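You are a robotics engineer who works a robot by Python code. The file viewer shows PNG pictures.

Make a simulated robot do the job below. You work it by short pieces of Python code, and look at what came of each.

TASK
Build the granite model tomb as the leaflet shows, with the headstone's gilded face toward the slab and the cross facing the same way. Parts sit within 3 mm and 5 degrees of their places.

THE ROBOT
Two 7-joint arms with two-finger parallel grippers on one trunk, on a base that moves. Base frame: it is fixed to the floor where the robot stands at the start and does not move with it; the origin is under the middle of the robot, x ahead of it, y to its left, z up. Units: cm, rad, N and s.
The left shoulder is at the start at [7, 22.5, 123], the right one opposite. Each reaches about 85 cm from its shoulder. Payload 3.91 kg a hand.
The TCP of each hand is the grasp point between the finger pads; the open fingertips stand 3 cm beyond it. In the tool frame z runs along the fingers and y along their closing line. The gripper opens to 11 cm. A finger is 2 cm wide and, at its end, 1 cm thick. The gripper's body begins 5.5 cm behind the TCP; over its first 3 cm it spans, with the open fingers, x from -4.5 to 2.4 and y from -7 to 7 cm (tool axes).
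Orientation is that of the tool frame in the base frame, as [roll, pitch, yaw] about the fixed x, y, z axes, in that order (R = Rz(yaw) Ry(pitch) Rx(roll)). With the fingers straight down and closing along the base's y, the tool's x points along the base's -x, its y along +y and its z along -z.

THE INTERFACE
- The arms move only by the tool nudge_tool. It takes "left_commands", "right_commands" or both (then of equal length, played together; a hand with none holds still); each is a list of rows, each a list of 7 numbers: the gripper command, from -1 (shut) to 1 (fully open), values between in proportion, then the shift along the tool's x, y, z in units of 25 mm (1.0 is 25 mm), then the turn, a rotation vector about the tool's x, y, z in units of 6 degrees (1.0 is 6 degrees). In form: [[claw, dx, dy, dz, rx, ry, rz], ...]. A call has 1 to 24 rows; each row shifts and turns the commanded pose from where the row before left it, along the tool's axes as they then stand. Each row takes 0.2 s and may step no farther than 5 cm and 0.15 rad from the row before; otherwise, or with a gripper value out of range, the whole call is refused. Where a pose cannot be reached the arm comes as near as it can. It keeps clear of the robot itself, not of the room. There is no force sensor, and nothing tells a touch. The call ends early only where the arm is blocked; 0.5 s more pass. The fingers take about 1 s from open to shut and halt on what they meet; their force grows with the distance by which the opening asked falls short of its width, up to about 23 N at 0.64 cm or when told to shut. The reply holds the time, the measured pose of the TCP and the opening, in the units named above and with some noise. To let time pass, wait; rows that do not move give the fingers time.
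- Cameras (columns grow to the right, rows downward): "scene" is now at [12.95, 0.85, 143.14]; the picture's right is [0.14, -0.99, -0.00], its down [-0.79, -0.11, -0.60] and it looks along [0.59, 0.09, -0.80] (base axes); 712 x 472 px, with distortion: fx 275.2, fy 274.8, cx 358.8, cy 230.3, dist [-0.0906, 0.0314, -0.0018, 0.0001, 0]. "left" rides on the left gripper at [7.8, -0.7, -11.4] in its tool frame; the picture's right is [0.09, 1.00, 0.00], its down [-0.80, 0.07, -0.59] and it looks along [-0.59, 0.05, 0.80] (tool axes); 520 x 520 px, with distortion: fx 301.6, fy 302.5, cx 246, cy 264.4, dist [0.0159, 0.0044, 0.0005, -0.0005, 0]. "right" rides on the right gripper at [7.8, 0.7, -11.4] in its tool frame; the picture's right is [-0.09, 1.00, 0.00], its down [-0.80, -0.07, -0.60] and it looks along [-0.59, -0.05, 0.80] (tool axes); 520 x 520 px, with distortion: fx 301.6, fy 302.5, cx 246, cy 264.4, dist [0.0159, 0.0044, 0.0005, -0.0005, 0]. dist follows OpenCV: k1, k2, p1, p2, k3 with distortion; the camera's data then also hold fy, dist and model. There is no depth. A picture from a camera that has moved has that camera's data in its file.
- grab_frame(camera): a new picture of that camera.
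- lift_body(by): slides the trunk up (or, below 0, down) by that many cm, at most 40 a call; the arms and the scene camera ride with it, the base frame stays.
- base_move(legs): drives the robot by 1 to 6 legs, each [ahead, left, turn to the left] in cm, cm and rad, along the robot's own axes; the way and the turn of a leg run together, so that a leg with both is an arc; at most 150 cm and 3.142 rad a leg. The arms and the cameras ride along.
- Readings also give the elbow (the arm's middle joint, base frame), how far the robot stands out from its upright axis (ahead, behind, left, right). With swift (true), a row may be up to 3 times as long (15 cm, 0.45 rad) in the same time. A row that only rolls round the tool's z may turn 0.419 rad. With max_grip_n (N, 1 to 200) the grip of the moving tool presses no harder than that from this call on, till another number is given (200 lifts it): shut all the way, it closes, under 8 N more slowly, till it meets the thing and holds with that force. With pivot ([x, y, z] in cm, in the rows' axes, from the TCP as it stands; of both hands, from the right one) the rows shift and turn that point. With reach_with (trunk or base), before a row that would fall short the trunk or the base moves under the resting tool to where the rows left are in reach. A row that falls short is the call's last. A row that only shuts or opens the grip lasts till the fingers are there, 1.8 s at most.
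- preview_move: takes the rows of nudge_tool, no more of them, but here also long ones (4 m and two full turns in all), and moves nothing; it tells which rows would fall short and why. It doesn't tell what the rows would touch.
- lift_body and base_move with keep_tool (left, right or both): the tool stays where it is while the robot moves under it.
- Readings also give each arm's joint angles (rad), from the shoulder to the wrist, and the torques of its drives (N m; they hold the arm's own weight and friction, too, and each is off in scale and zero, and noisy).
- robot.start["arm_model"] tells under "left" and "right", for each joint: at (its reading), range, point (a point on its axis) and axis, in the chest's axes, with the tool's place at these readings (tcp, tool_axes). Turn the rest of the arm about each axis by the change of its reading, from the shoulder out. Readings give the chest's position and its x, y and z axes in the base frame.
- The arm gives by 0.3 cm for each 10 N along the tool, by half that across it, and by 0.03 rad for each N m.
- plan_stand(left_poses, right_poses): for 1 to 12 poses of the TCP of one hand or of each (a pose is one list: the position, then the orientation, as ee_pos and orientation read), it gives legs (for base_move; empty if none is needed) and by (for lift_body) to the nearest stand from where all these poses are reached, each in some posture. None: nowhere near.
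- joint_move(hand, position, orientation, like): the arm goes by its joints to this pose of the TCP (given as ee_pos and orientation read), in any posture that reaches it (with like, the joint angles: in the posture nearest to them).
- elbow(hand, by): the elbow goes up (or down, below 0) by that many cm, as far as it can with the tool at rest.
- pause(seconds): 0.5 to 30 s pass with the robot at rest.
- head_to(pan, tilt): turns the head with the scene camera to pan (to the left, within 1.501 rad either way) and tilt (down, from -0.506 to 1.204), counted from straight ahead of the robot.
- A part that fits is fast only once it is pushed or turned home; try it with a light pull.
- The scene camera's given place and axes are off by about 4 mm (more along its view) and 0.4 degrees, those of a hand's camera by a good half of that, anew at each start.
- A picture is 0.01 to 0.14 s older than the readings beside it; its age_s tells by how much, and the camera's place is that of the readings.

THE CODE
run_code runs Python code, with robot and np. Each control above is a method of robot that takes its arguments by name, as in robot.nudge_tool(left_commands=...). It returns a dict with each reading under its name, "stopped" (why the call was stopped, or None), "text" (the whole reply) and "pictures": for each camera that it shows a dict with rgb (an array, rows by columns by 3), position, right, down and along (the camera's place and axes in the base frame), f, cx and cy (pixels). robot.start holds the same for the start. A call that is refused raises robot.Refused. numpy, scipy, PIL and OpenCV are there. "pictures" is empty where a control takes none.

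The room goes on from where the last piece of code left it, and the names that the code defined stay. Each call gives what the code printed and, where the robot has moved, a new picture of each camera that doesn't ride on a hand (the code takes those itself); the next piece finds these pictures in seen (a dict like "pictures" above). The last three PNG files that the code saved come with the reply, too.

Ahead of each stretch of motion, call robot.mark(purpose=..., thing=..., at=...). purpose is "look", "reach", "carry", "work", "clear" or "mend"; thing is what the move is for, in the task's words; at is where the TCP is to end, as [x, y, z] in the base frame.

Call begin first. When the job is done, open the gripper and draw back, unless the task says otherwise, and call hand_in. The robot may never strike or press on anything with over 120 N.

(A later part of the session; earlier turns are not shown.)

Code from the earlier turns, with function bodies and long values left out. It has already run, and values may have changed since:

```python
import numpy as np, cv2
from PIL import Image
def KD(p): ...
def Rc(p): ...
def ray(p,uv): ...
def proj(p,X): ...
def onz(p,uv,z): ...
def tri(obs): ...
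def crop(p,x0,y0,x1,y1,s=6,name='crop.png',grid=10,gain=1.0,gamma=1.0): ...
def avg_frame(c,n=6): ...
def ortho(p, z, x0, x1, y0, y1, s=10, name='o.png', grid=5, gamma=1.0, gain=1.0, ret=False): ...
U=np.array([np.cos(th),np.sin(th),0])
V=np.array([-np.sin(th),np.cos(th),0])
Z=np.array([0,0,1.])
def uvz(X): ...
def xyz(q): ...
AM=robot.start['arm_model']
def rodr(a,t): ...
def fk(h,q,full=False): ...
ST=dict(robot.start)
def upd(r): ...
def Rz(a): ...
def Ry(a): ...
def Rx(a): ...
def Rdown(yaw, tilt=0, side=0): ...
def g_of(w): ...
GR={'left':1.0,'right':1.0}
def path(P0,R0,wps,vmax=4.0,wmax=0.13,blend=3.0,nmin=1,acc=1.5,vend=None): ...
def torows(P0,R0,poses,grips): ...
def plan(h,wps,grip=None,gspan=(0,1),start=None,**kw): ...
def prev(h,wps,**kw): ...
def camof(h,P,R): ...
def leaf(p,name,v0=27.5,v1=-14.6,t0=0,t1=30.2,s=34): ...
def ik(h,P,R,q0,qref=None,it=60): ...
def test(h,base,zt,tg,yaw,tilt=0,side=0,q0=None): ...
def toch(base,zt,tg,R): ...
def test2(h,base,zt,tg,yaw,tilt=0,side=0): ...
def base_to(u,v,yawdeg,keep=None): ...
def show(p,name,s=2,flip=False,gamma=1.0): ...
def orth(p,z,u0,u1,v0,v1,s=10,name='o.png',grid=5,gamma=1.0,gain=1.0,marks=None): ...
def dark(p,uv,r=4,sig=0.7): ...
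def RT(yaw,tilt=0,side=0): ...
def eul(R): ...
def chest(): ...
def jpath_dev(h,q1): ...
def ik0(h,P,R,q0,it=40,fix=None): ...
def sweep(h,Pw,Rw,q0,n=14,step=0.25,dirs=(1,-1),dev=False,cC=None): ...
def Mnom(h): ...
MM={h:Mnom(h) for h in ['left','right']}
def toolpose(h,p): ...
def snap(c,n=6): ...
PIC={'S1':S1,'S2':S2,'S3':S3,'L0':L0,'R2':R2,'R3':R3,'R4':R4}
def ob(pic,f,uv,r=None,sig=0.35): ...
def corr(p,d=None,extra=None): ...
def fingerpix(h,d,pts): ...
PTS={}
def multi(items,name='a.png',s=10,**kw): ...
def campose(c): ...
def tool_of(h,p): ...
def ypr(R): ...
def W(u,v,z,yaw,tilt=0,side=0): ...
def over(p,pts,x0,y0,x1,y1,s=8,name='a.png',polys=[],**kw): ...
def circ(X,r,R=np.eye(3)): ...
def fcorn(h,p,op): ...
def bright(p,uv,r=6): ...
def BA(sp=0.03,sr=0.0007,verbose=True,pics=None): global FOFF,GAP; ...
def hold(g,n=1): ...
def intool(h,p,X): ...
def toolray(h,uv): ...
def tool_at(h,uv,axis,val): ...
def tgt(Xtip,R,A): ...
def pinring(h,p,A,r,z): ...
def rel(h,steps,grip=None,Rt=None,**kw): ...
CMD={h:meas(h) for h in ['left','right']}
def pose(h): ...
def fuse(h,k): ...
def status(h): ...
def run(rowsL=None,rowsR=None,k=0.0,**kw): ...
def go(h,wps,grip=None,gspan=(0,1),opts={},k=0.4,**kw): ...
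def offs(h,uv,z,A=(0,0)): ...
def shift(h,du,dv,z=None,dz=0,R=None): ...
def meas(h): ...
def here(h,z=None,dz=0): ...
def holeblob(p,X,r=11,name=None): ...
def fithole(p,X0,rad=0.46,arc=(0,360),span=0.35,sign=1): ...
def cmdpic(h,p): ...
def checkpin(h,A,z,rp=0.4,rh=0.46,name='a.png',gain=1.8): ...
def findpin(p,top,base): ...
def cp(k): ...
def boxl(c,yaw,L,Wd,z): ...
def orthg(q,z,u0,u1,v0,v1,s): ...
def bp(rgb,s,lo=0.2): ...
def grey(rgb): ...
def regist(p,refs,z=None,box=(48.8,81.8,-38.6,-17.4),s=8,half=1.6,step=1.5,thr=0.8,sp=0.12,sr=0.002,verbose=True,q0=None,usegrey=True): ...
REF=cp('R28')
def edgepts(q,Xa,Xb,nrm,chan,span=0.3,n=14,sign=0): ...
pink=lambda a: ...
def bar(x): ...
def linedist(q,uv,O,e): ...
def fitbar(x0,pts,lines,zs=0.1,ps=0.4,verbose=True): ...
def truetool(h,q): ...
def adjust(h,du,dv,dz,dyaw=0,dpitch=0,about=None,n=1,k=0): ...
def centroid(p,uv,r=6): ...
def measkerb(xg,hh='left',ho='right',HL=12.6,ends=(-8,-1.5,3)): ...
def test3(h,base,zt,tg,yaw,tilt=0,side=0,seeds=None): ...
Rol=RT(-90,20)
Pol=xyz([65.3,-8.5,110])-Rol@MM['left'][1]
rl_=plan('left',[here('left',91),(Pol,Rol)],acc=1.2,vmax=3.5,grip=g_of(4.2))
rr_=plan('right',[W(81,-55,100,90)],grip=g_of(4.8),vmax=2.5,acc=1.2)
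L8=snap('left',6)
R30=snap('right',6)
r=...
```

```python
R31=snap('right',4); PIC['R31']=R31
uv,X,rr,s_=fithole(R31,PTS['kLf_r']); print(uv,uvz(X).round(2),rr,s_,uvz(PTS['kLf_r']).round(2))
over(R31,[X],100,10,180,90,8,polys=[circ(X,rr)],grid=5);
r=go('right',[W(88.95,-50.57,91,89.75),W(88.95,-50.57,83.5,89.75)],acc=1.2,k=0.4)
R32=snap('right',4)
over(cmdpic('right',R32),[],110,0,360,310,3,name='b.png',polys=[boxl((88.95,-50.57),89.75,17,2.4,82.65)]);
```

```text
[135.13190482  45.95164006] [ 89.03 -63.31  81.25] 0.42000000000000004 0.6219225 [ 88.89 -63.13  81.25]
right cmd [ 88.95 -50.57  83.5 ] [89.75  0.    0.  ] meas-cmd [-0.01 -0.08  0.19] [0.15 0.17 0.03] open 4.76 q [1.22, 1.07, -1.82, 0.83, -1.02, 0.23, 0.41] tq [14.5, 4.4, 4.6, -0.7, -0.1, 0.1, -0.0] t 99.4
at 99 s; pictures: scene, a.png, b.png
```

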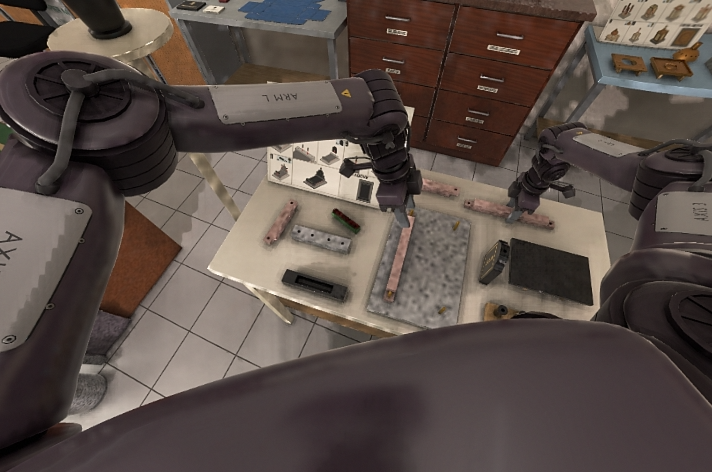

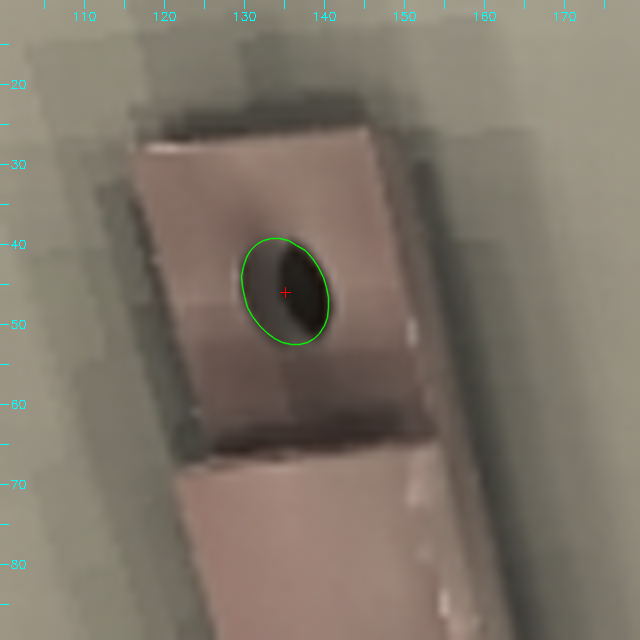

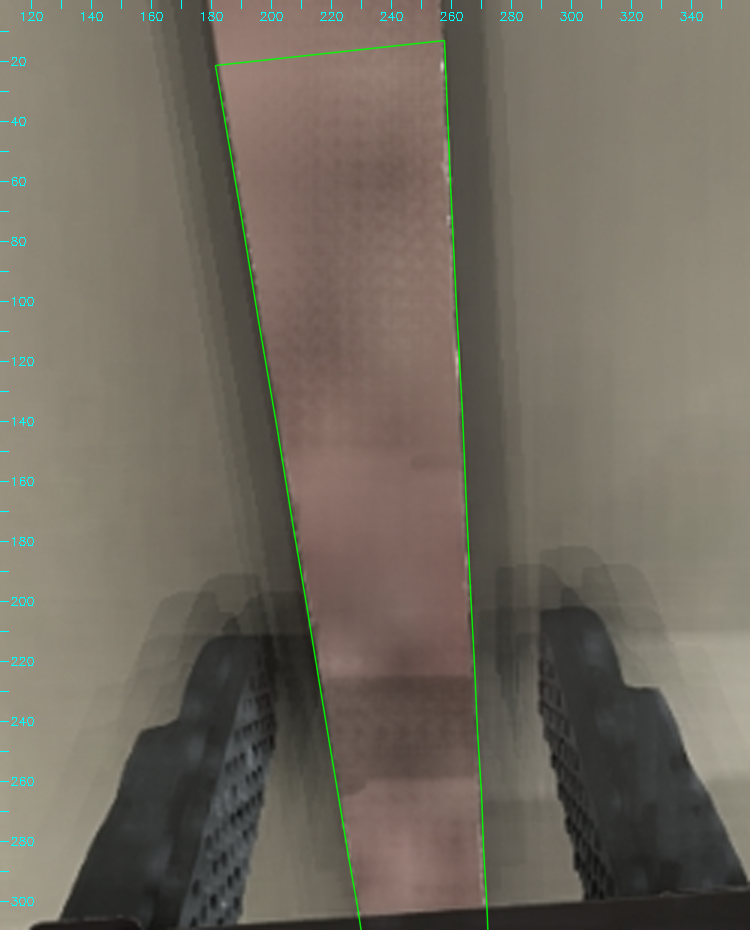

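```python
L9=snap('left',6); qL9=regist(L9,[REF]); 
r=run(rowsR=hold(-1))
assert 2.0<ST['right_opening']<2.6
robot.mark(purpose='carry',thing='the second long kerb',at=xyz([65.28,-34.63,85.1]).tolist())
r=go('right',[here('right',97.5),W(65.28,-34.63,97.5,179.65),W(65.28,-34.63,89.55,179.65)],acc=1.0,vmax=3.5,blend=4,k=0.3)
L10=snap('left',6); R33=snap('right',4)
show(L10,'a.png'); show(R33,'b.png')
multi([(L9,133,190,18,22),(L9,340,210,18,22),(L10,125,205,22,30),(L10,342,225,22,30)],'c.png',s=9,grid=5,gain=1.3)
```

```text
left n 115 med px 0.06 moved [-0.    0.14  0.  ] [ 0.04 -0.06  0.08]
right cmd [ 88.94 -50.6   83.57] [8.981e+01 7.000e-02 1.000e-02] meas-cmd [-0.02 -0.07  0.09] [ 0.06 -0.01  0.15] open 2.41 q [1.22, 1.07, -1.82, 0.82, -1.03, 0.24, 0.41] tq [14.2, 5.0, 4.8, -0.4, -0.0, 0.1, 0.0] t 100.6
right cmd [ 65.28 -34.63  89.55] [179.65   0.     0.  ] meas-cmd [-0.15  0.05  0.23] [-0.08 -0.16 -0.04] open 2.41 q [1.36, 1.33, -1.87, 2.07, -1.14, -0.28, -0.32] tq [10.6, 1.5, 7.4, 2.7, -0.1, 0.0, 0.0] t 105.2
at 105 s; pictures: scene, a.png, b.png, c.png
```

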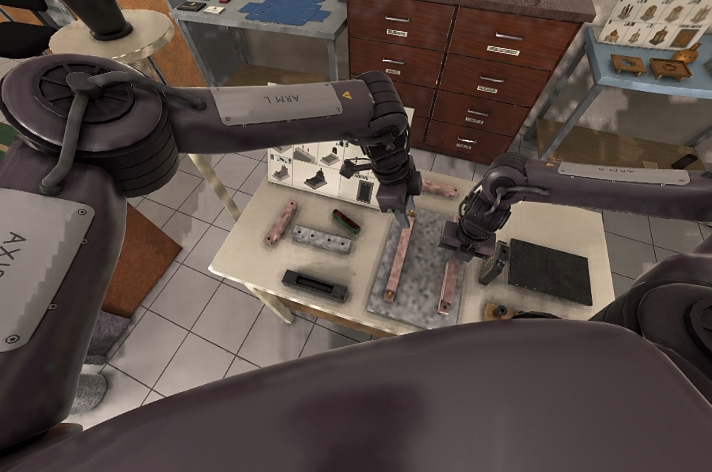

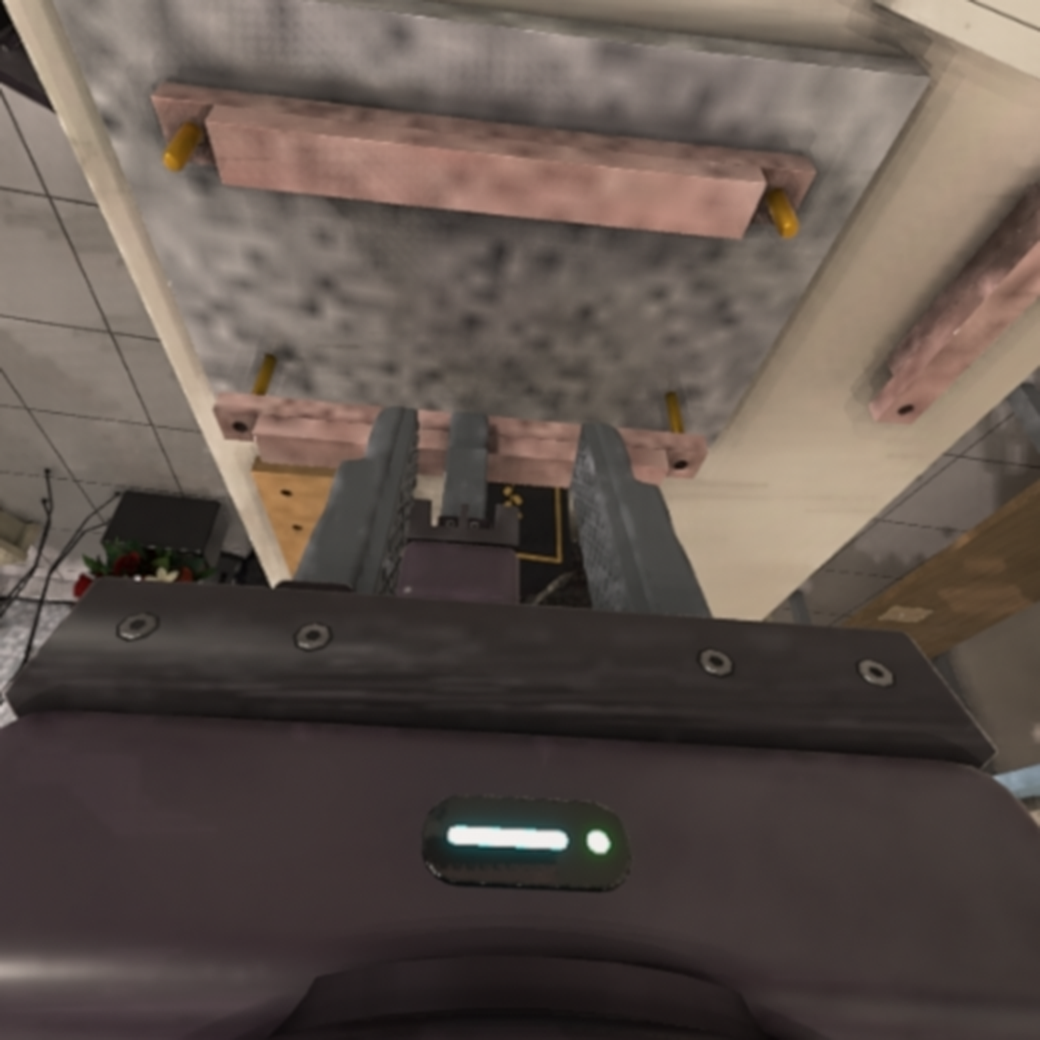

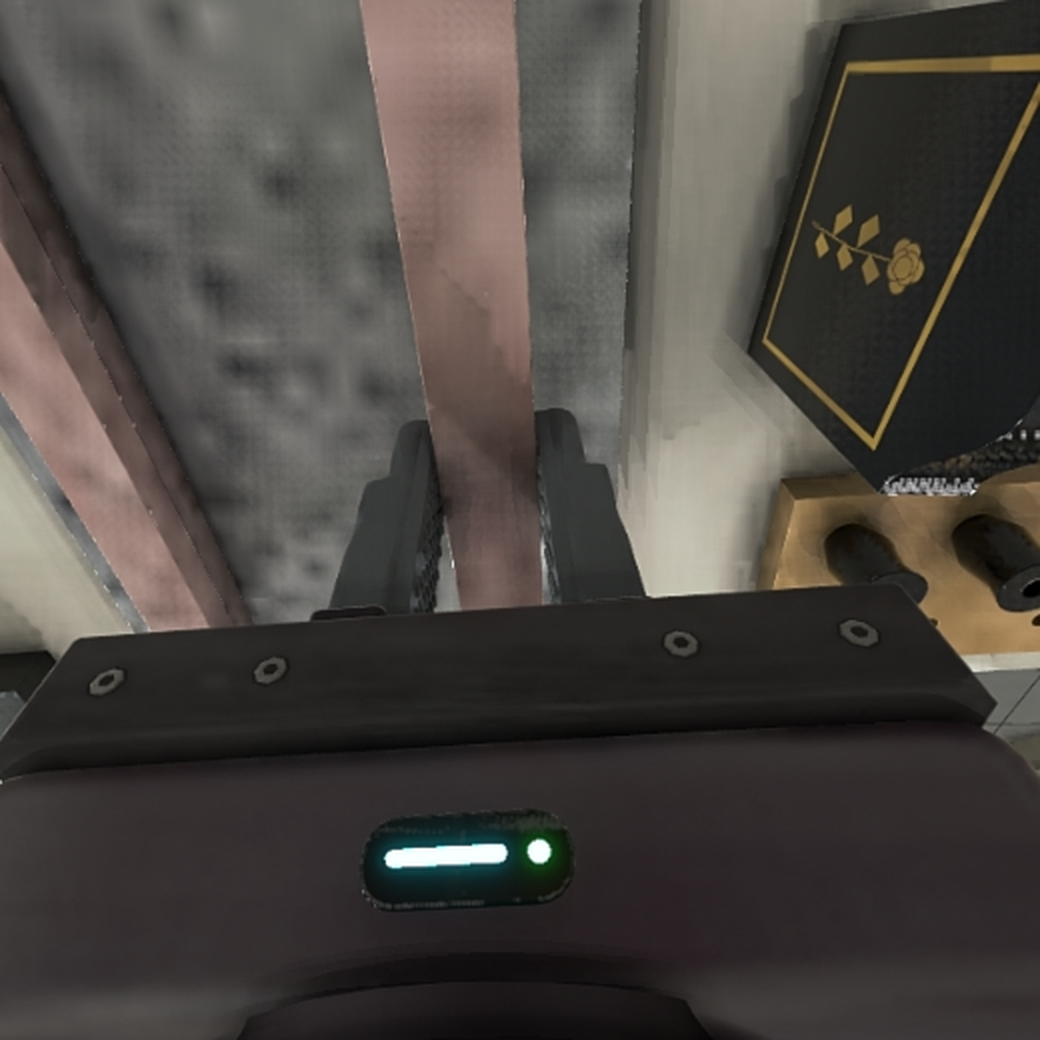

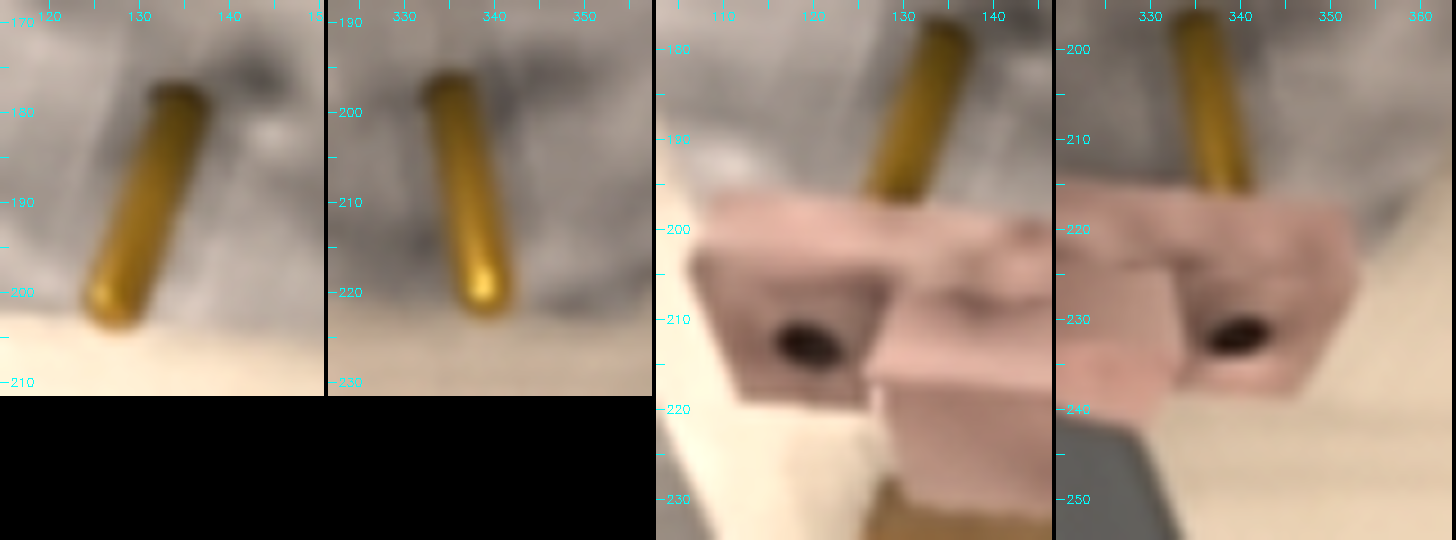

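```python
for f,a,b in [('NR',(415.3,86),(127,202)),('FR',(94,117.6),(339,220.8))]:
    X,e=tri([(REF,a),(qL9,b)]); print(f,uvz(X).round(2),e,uvz(PTS[f]).round(2))
def measkerb(xg,hh,ho,HL=12.6,span=(1.5,8),dz=0.98,hz=-1.4,H=2.8,Wd=1.2,hr=6,zs=0.08,pics=None,chan=pink):
    ph,po=pics or (snap(hh,4),snap(ho,6))
    qh=regist(ph,[REF],verbose=True); qo=regist(po,[REF],verbose=True)
    Pt,Rt=truetool(hh,qh); print('tool',uvz(Pt).round(2),ypr(Rt),'err',uvz(Pt-CMD[hh][0]).round(2))
    x0=np.array(xg,float); x0[2]=Pt[2]-dz; O,B=bar(x0); sg=np.sign(Rt[:,0]@B[:,0])
    E=[edgepts(qh,O+B@[sg*span[0],s*Wd,0],O+B@[sg*span[1],s*Wd,0],B[:,1],chan) for s in(1,-1)]
    hs=[dark(po,proj(qo,O+B@[s*HL,0,hz])[0],hr) for s in(1,-1)]
    x=fitbar(x0,[(qo,(HL,0,hz),hs[0],0.35),(qo,(-HL,0,hz),hs[1],0.35)],[(qh,(0,Wd,0),(1,0,0),E[0],1.0),(qh,(0,-Wd,0),(1,0,0),E[1],1.0)],zs=zs)
    O,B=bar(x); print('holes',uvz(O+B@[-HL,0,-H]).round(2),uvz(O+B@[HL,0,-H]).round(2))
    multi([(po,a[0],a[1]-12,22,30) for a in hs],'a.png',s=9,grid=5,gain=1.3)
    return x,qh,qo
x,qh,qo=measkerb([65.15,-34.63,0,-0.3,0],'right','left',pics=(R33,L10))
```

```text
NR [ 52.7  -34.59  85.37] [array([-0.6, -0. ]), array([-0.4,  0.1])] [ 52.68 -34.57  81.45]
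FR [ 77.87 -34.74  85.36] [array([ 0.4, -0.1]), array([0.3, 0.1])] [ 77.88 -34.72  81.45]
right n 22 med px 0.12 moved [ 0.01 -0.    0.16] [-0.02  0.01 -0.02]
left n 106 med px 0.08 moved [0.   0.15 0.01] [ 0.05 -0.06  0.08]
tool [ 65.2  -34.56  89.85] [ 1.7962e+02 -1.2000e-01 -4.0000e-02] err [-0.03  0.06  0.23]
bar [ 65.022 -34.549  88.647  -0.487  -0.18 ] sd [0.039 0.019 0.038 0.2   0.223] res [[0.1, 0.9], [-0.2, 0.3], 'm-0.1 s0.1', 'm0.1 s0.1', [-2.7, -0.5]]
holes [ 52.41 -34.44  85.89] [ 77.61 -34.66  85.81]
at 105 s; pictures: a.png
```

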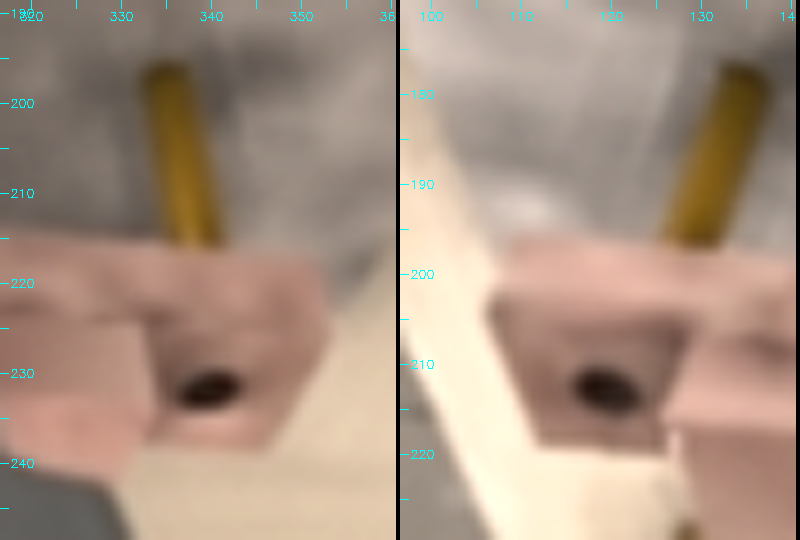

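```python
r=adjust('right',0.26,-0.08,-0.25,0.13,n=2)
x,qh,qo=measkerb([65.28,-34.65,0,-0.3,0],'right','left',dz=1.2)
```

```text
right cmd [ 65.5  -34.69  89.37] [ 1.7976e+02 -5.0000e-02 -1.0000e-02] meas-cmd [-0.12 -0.    0.03] [-0.31 -0.16 -0.04] open 2.41 q [1.36, 1.33, -1.87, 2.05, -1.13, -0.27, -0.34] tq [10.8, 1.6, 7.4, 3.0, 0.1, 0.1, -0.0] t 105.8
right n 22 med px 0.12 moved [ 0.07 -0.05  0.09] [ 0.01  0.03 -0.02]
left n 106 med px 0.08 moved [-0.    0.13 -0.01] [ 0.05 -0.06  0.08]
tool [ 65.52 -34.71  89.5 ] [ 1.7952e+02 -1.8000e-01 -7.0000e-02] err [ 0.02 -0.01  0.13]
bar [ 65.34  -34.697  88.297  -0.589  -0.154] sd [0.039 0.018 0.033 0.202 0.219] res [[0.1, 0.5], [-0.1, 0.0], 'm-0.2 s0.1', 'm0.2 s0.2', [-0.0, -0.4]]
holes [ 52.73 -34.57  85.53] [ 77.93 -34.83  85.46]
at 106 s; pictures: scene, a.png
```

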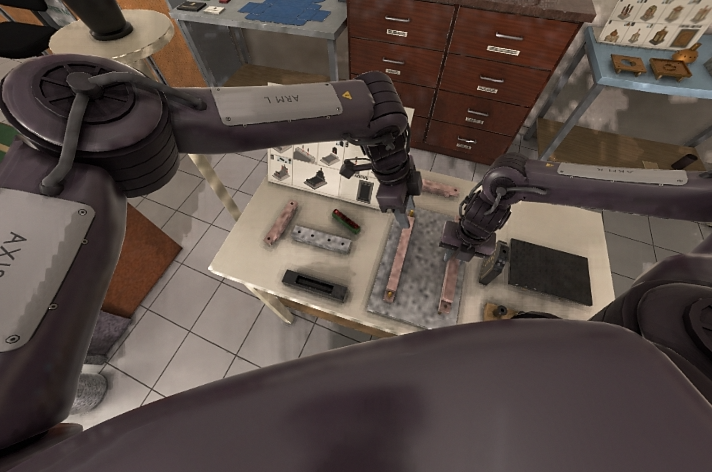

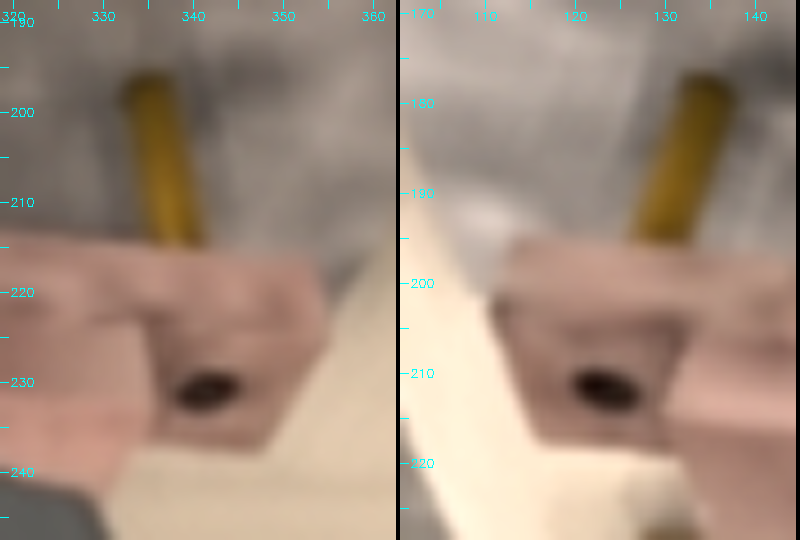

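```python
def sink(h,du,dv,dyaw,dzs):
    P,R=CMD[h]; Q=Rz(np.radians(dyaw))@R
    ps=[(P+xyz([du,dv,-dz]),Q) for dz in dzs]
    return run(**{'rowsL' if h=='left' else 'rowsR':torows(P,R,ps,[GR[h]]*len(ps))})
r=sink('right',-0.035,0.03,0.15,(0.03,0.15,0.35,0.6,0.8))
x,qh,qo=measkerb([65.28,-34.65,0,-0.3,0],'right','left',dz=1.2)
```

```text
right cmd [ 65.46 -34.66  88.57] [ 1.7991e+02 -5.0000e-02 -1.0000e-02] meas-cmd [-0.04  0.02 -0.  ] [-0.36 -0.14 -0.02] open 2.41 q [1.34, 1.32, -1.88, 2.04, -1.11, -0.28, -0.35] tq [10.8, 2.1, 7.3, 3.2, 0.0, 0.0, 0.1] t 107.1
right n 21 med px 0.13 moved [ 0.06 -0.09  0.11] [0.01 0.02 0.  ]
left n 92 med px 0.1 moved [-0.02  0.14  0.01] [ 0.04 -0.05  0.13]
tool [ 65.51 -34.67  88.7 ] [ 1.7957e+02 -1.5000e-01 -5.0000e-02] err [ 0.05 -0.01  0.14]
bar [ 6.5325e+01 -3.4668e+01  8.7516e+01 -5.2000e-01 -8.5000e-02] sd [0.039 0.018 0.033 0.199 0.22 ] res [[0.3, 0.3], [-0.3, -0.1], 'm-0.2 s0.1', 'm0.1 s0.2', [0.2, -0.2]]
holes [ 52.72 -34.55  84.74] [ 77.92 -34.78  84.7 ]
at 107 s; pictures: scene, a.png
```

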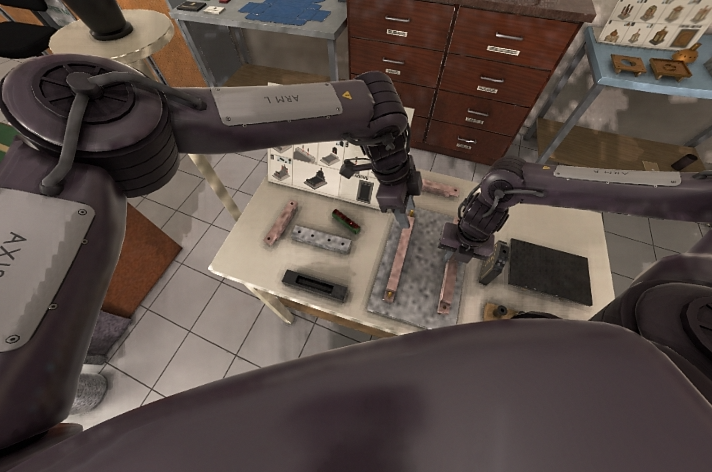

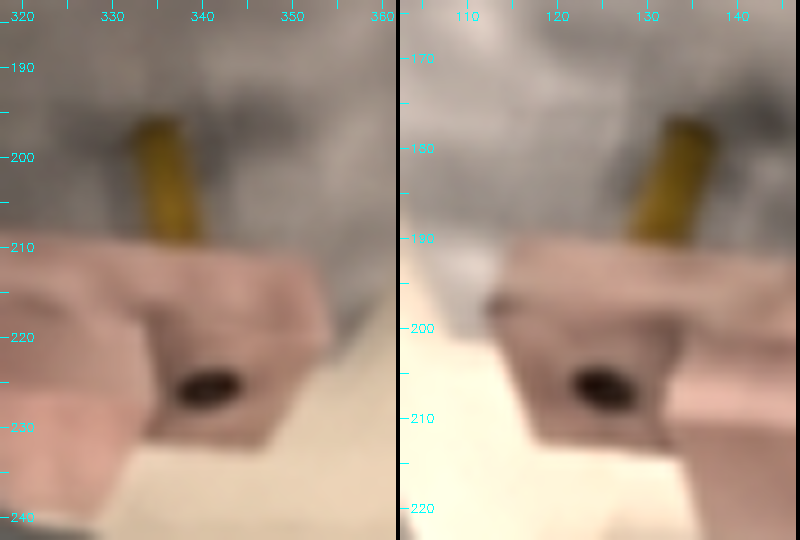

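```python
P,R=CMD['right']; Q=Rz(np.radians(0.1))@R
r=go('right',[(P+xyz([-0.03,0.01,-3.45]),Q)],vmax=0.7,acc=0.35,k=0)
L11=snap('left',6); R34=snap('right',4); q=regist(R34,[REF]); Pt,Rt=truetool('right',q); print(uvz(Pt).round(2),ypr(Rt))
qL11=regist(L11,[REF])
over(dict(qL11,cam='none') if False else L11,[],80,140,380,260,4.5);
```

```text
right cmd [ 65.43 -34.65  85.12] [-1.7999e+02 -5.0000e-02 -1.0000e-02] meas-cmd [-0.07 -0.04  0.19] [ 3.5993e+02 -1.7000e-01  0.0000e+00] open 2.41 q [1.26, 1.27, -1.91, 1.96, -1.01, -0.31, -0.4] tq [9.2, 1.9, 6.1, 2.8, 0.3, 0.2, -0.1] t 108.7
right n 21 med px 0.19 moved [ 0.05 -0.09  0.08] [ 0.01 -0.    0.03]
[ 65.48 -34.75  85.43] [ 1.7986e+02 -2.1000e-01 -7.0000e-02]
left n 62 med px 0.08 moved [-0.01  0.13 -0.01] [ 0.05 -0.03  0.08]
at 109 s; pictures: scene, a.png
```

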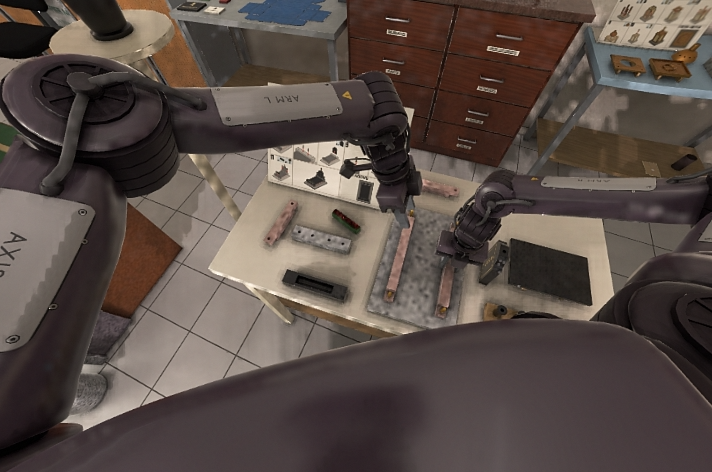

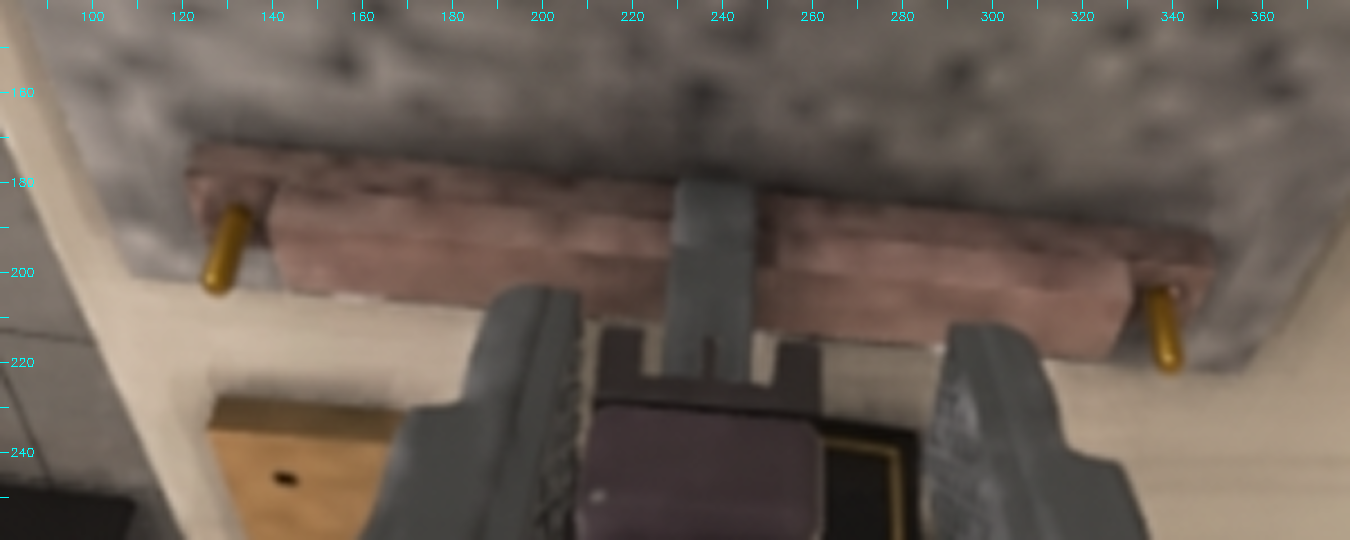

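```python
def ypr(R):
    y=np.degrees(np.arctan2(-R[:,0]@V,-R[:,0]@U)); y=y+360 if y<-135 else y
    return np.r_[y,np.degrees([np.arcsin(R[:,2]@U),np.arcsin(R[:,2]@V)])].round(2)
np.set_printoptions(suppress=True,linewidth=200)
robot.mark(purpose='clear',thing='the second long kerb',at=xyz([65.4,-34.65,93]).tolist())
r=run(rowsR=hold(g_of(4.4)))
robot.mark(purpose='reach',thing='the far short kerb',at=xyz([91.9,-26.5,83.5]).tolist())
rl_=plan('left',[W(65.2,14.4,93,-5.4)],acc=1.5,grip=g_of(4.5))
rr_=plan('right',[here('right',93),W(91.92,-26.5,93,89),W(91.92,-26.5,89,89)],acc=1.2,grip=g_of(4.5),blend=3)
print(robot.preview_move(left_commands=rl_)['text'],robot.preview_move(right_commands=rr_)['text'])
r=run(rowsL=rl_,rowsR=rr_,k=0.4)
L12=snap('left',4); R35=snap('right',4); S6=snap('scene',6); PIC.update(L12=L12,R35=R35)
show(L12,'a.png'); show(R35,'b.png')
```

```text
right cmd [ 65.43 -34.65  85.12] [180.01  -0.05  -0.01] meas-cmd [-0.11 -0.09 -0.01] [-0.03 -0.18  0.  ] open 4.39 q [1.26, 1.27, -1.91, 1.96, -1.0, -0.31, -0.4] tq [9.8, 2.4, 6.0, 2.8, -0.0, 0.1, -0.0] t 109.8
every row is in reach every row is in reach
left cmd [65.2 14.4 93. ] [-5.4 -0.  -0. ] meas-cmd [-0.1   0.2   0.03] [-0.06 -0.06 -0.17] open 4.4 q [1.58, 0.12, -2.09, 0.94, -1.15, 0.3, 1.79] tq [21.3, 0.3, 5.4, -2.1, -0.2, 0.2, 0.2] t 114.5
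right cmd [ 91.92 -26.5   89.  ] [89.  0.  0.] meas-cmd [ 0.29  0.2  -0.1 ] [ 0.2  -0.   -0.12] open 4.39 q [1.34, 0.49, -1.74, 0.44, -1.26, 0.16, 0.56] tq [21.8, 1.6, 3.1, 0.1, -0.0, 0.0, 0.0] t 114.5
at 114 s; pictures: scene, a.png, b.png
```

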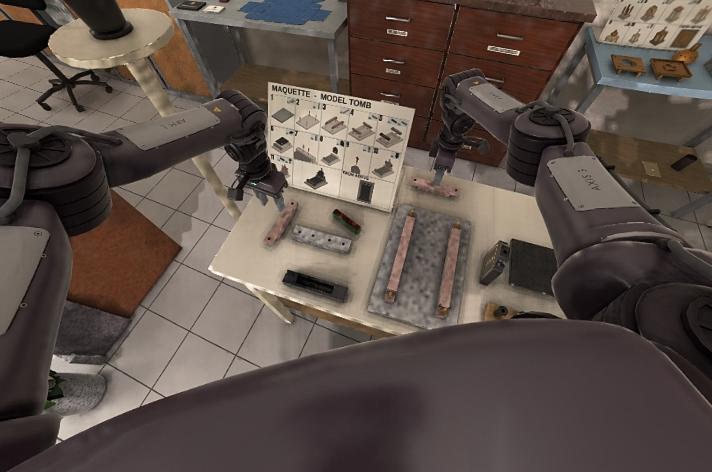

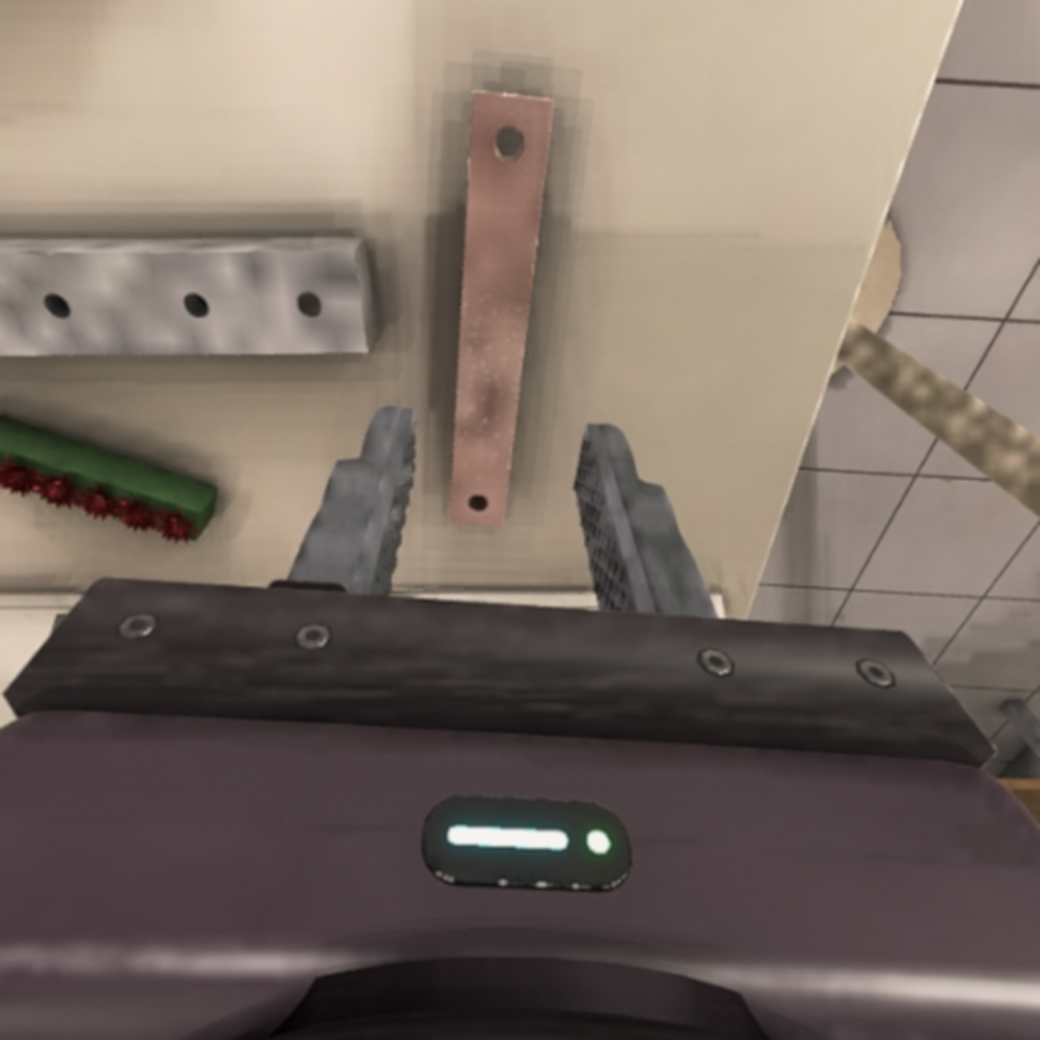

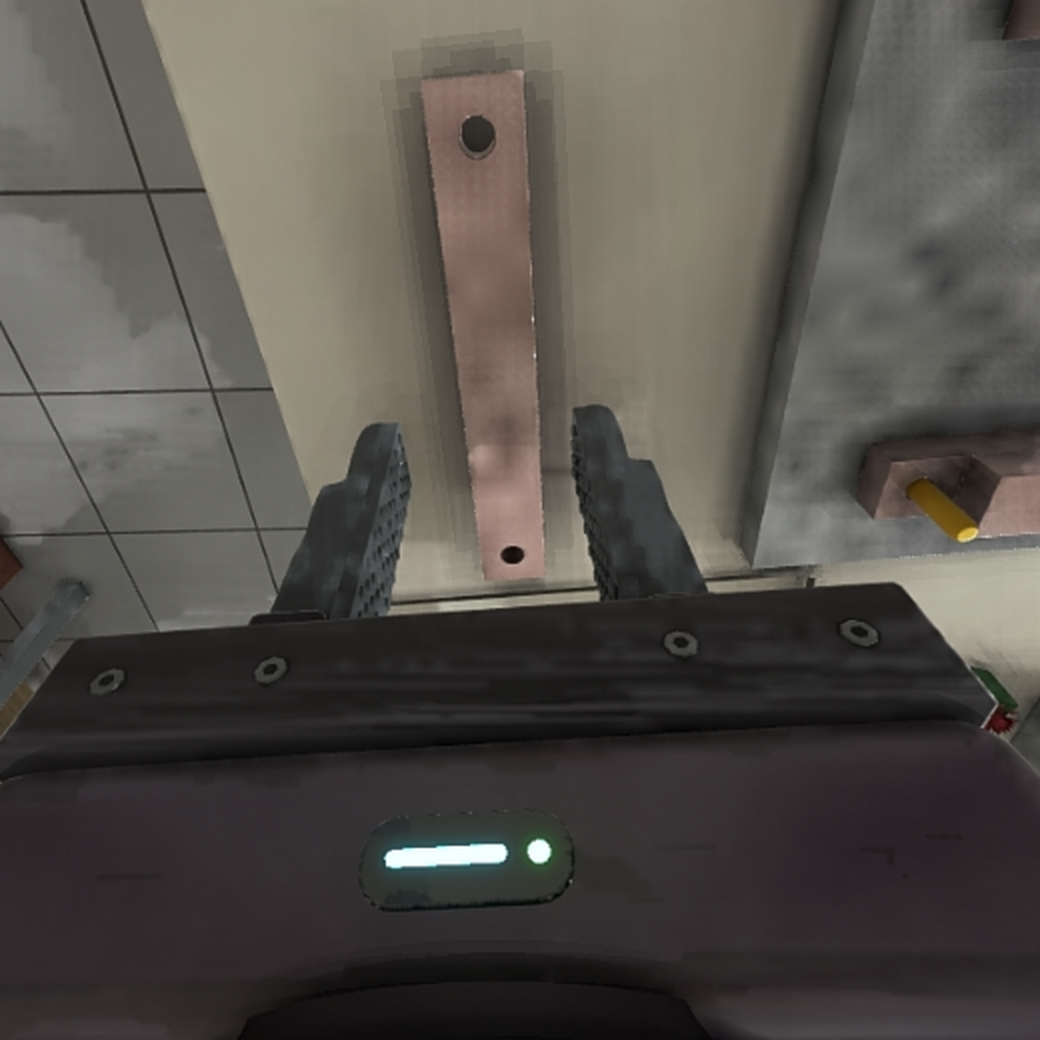

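```python
q=cmdpic('right',R35)
u1,X1,r1,s1=fithole(q,PTS['kSf_r']); u2,X2,r2,s2=fithole(q,PTS['kSf_l']); print(u1,u2,uvz(X1).round(2),uvz(X2).round(2),r1,r2,np.linalg.norm(X1-X2))
a=over(q,[X1],215,45,265,95,8,polys=[circ(X1,r1)],grid=5); b=over(q,[X2],230,250,280,300,8,polys=[circ(X2,r2)],grid=5); Image.fromarray(np.hstack([a,b])).save('a.png')
cS=uvz((X1+X2)/2); e=uvz(X2-X1); yS=np.degrees(np.arctan2(e[1],e[0])); print(cS,yS)
r=prev('right',[W(cS[0],cS[1],83.5,yS)])
```

```text
[238.71799995  68.86599558] [255.9318326  277.10829379] [ 91.56 -33.13  82.64] [ 91.83 -19.96  82.64] 0.44 0.42000000000000004 13.173881564881166
[ 91.6960672  -26.54906319  82.64348207] 88.84373574165966
3 every row is in reach
at 114 s; pictures: scene, a.png
```

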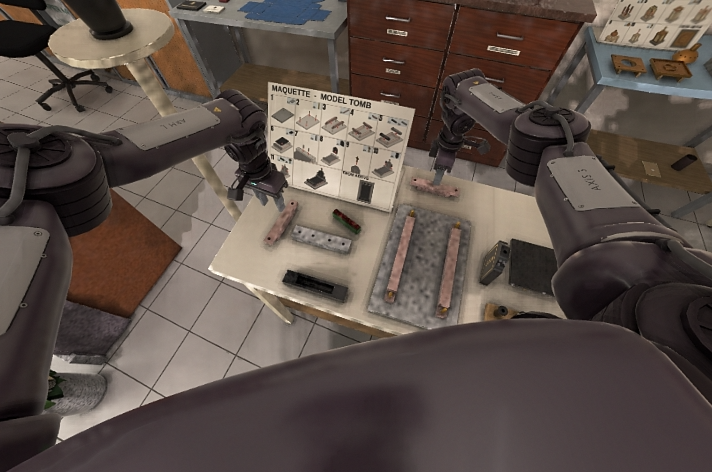

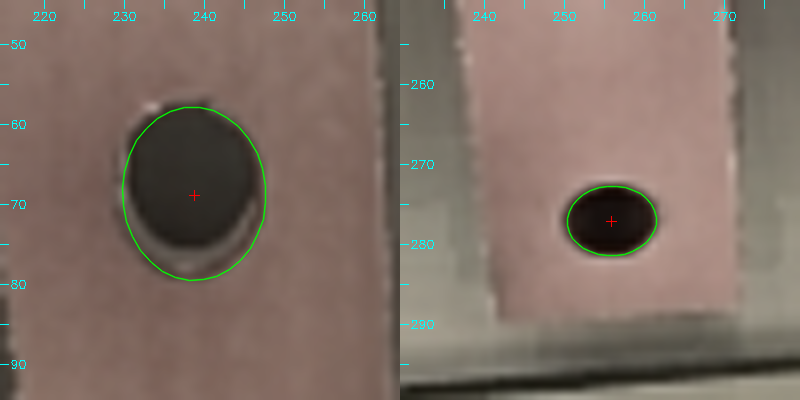

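```python
r=go('right',[W(91.77,-26.54,83.55,88.9)],acc=1.2,k=0.2)
r=run(rowsR=hold(-1))
assert 2.0<ST['right_opening']<2.6
R36=snap('right',4)
robot.mark(purpose='carry',thing='the far short kerb',at=xyz([77.95,-28.14,85.2]).tolist())
r=go('right',[here('right',91),W(77.95,-28.14,91,89.4),W(77.95,-28.14,88.3,89.4)],acc=1.0,vmax=3,blend=2.7,k=0.3)
R37=snap('right',6); show(R37,'b.png')
multi([(R36,233,75,30,35),(R37,233,75,30,35)],'a.png',s=10,grid=5,gain=1.3)
```

```text
right cmd [ 91.77 -26.54  83.55] [88.9  0.   0. ] meas-cmd [ 0.14  0.13 -0.12] [-0.01  0.13  0.05] open 4.39 q [1.25, 0.33, -2.12, 0.23, -1.05, 0.52, 0.71] tq [21.6, 1.2, 1.2, -1.9, -0.0, 0.0, 0.1] t 115.9
right cmd [ 91.8  -26.51  83.53] [88.9   0.03  0.01] meas-cmd [ 0.09  0.15 -0.02] [-0.07 -0.39  0.05] open 2.38 q [1.25, 0.32, -2.16, 0.22, -1.04, 0.56, 0.73] tq [22.2, 1.1, 1.3, -2.5, 0.1, 0.1, -0.0] t 117.2
right cmd [ 77.95 -28.14  88.3 ] [89.4  0.   0. ] meas-cmd [-0.32 -0.05  0.16] [-0.13 -0.21  0.06] open 2.38 q [1.4, 0.99, -1.85, 1.53, -1.14, -0.08, 1.11] tq [17.0, 1.8, 8.0, 1.7, -0.1, -0.0, 0.0] t 119.7
at 120 s; pictures: scene, b.png, a.png
```

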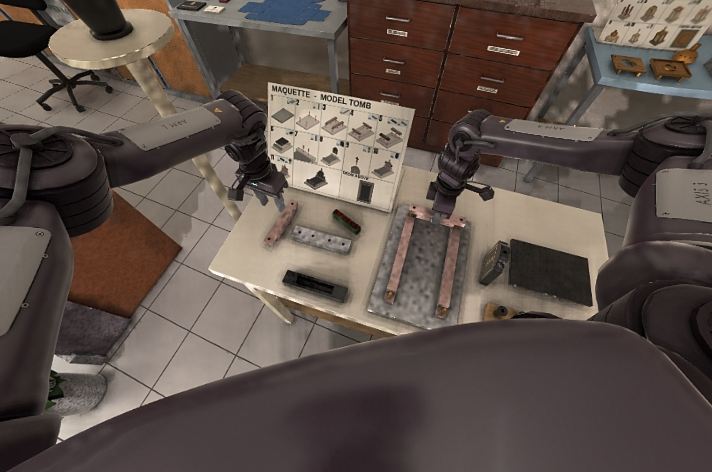

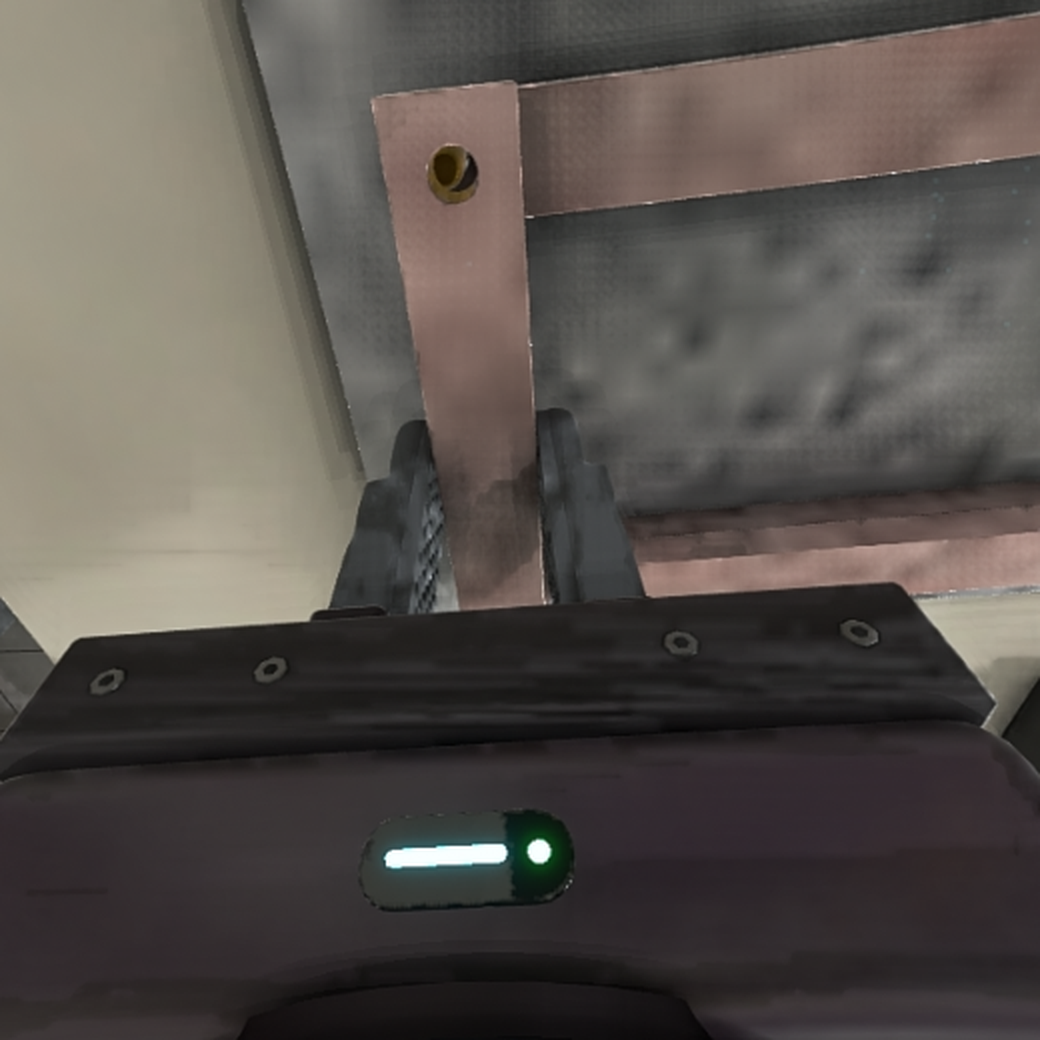

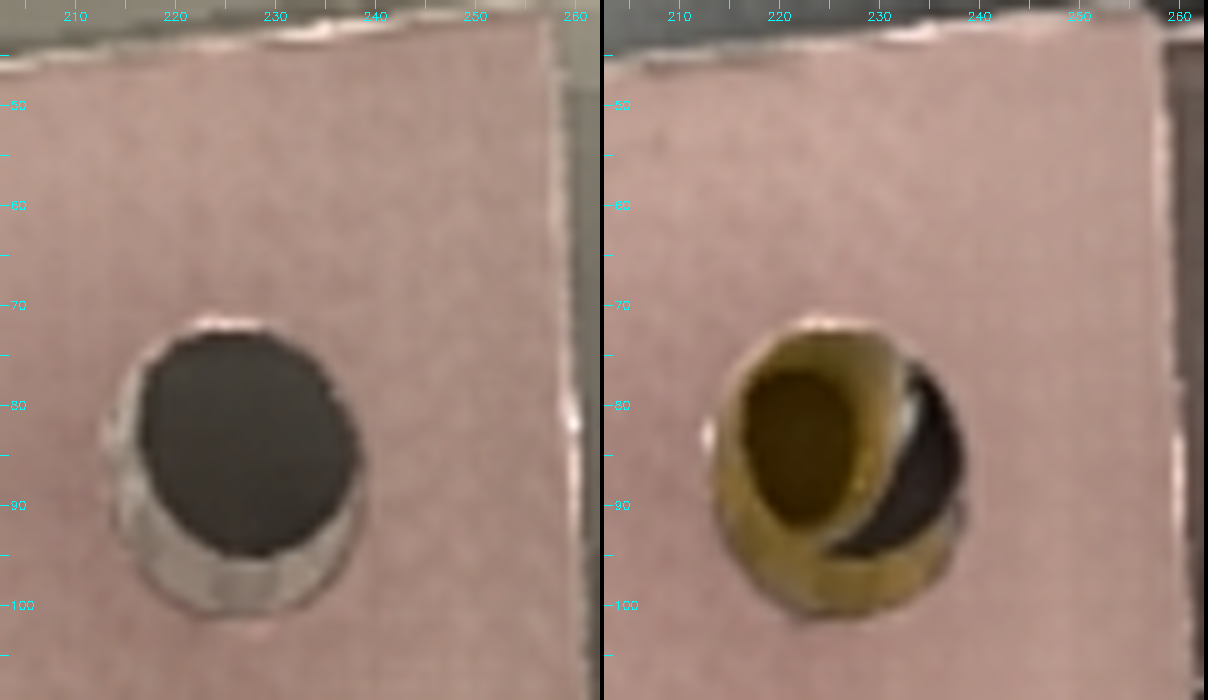

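```python
q35=regist(R35,[REF]); q37=regist(R37,[REF])
Pt,Rt=truetool('right',q37); print('tool',uvz(Pt).round(2),ypr(Rt),'err',uvz(Pt-CMD['right'][0]).round(2))
g1=proj(qL11,PTS['FL']+3.9*Z)[0]; g2=proj(q35,PTS['FL']+3.9*Z)[0]; g3=proj(qL11,PTS['NL']+3.9*Z)[0]; print(g1,g2,g3)
multi([(L11,*g1,14,14),(R35,*g2,14,14),(L11,*g3,14,14)],'a.png',s=16,grid=5,gain=1.3)
def shortkerb(q,hole,dz,xg,HL=6.58,H=1.4,Wd=1.2,span=(1.5,7.3),h='right',chan=pink):
    Pt,Rt=truetool(h,q); x0=np.array(xg,float); x0[2]=Pt[2]-dz; O,B=bar(x0); sg=np.sign(Rt[:,0]@B[:,0])
    E=[edgepts(q,O+B@[sg*span[0],s*Wd,0],O+B@[sg*span[1],s*Wd,0],B[:,1],chan,span=0.25) for s in(1,-1)]
    x=fitbar(x0,[(q,(sg*HL,0,0),hole,0.4)],[(q,(0,Wd,0),(1,0,0),E[0],1.0),(q,(0,-Wd,0),(1,0,0),E[1],1.0)],zs=0.1)
    O,B=bar(x); print('holes',uvz(O+B@[-HL,0,-H]).round(2),uvz(O+B@[HL,0,-H]).round(2)); return x
x=shortkerb(q37,(226.1,86.8),0.95,[77.65,-28.14,0,89.3,0],span=(1.5,5))
print('pin via hole',uvz(onz(q37,(220.5,83.5),85.37)).round(2))
```

```text
few matches 3
right n 27 med px 0.16 moved [ 0.13 -0.22 -0.12] [ 0.03 -0.06  0.01]
tool [ 77.7  -28.33  88.47] [89.2  -0.24  0.02] err [-0.15 -0.18  0.13]
[395.55530871 114.67265504] [482.64402706 265.66385861] [86.15751516 79.48717147]
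bar [ 77.691 -28.357  87.558  89.411  -0.034] sd [0.018 0.014 0.068 0.233 0.394] res [[0.0, -0.0], 'm-0.1 s0.2', 'm0.1 s0.1', [0.4, -0.1]]
holes [ 77.62 -34.94  86.16] [ 77.76 -21.78  86.15]
pin via hole [[ 77.96 -34.84  85.37]]
at 120 s; pictures: a.png
```

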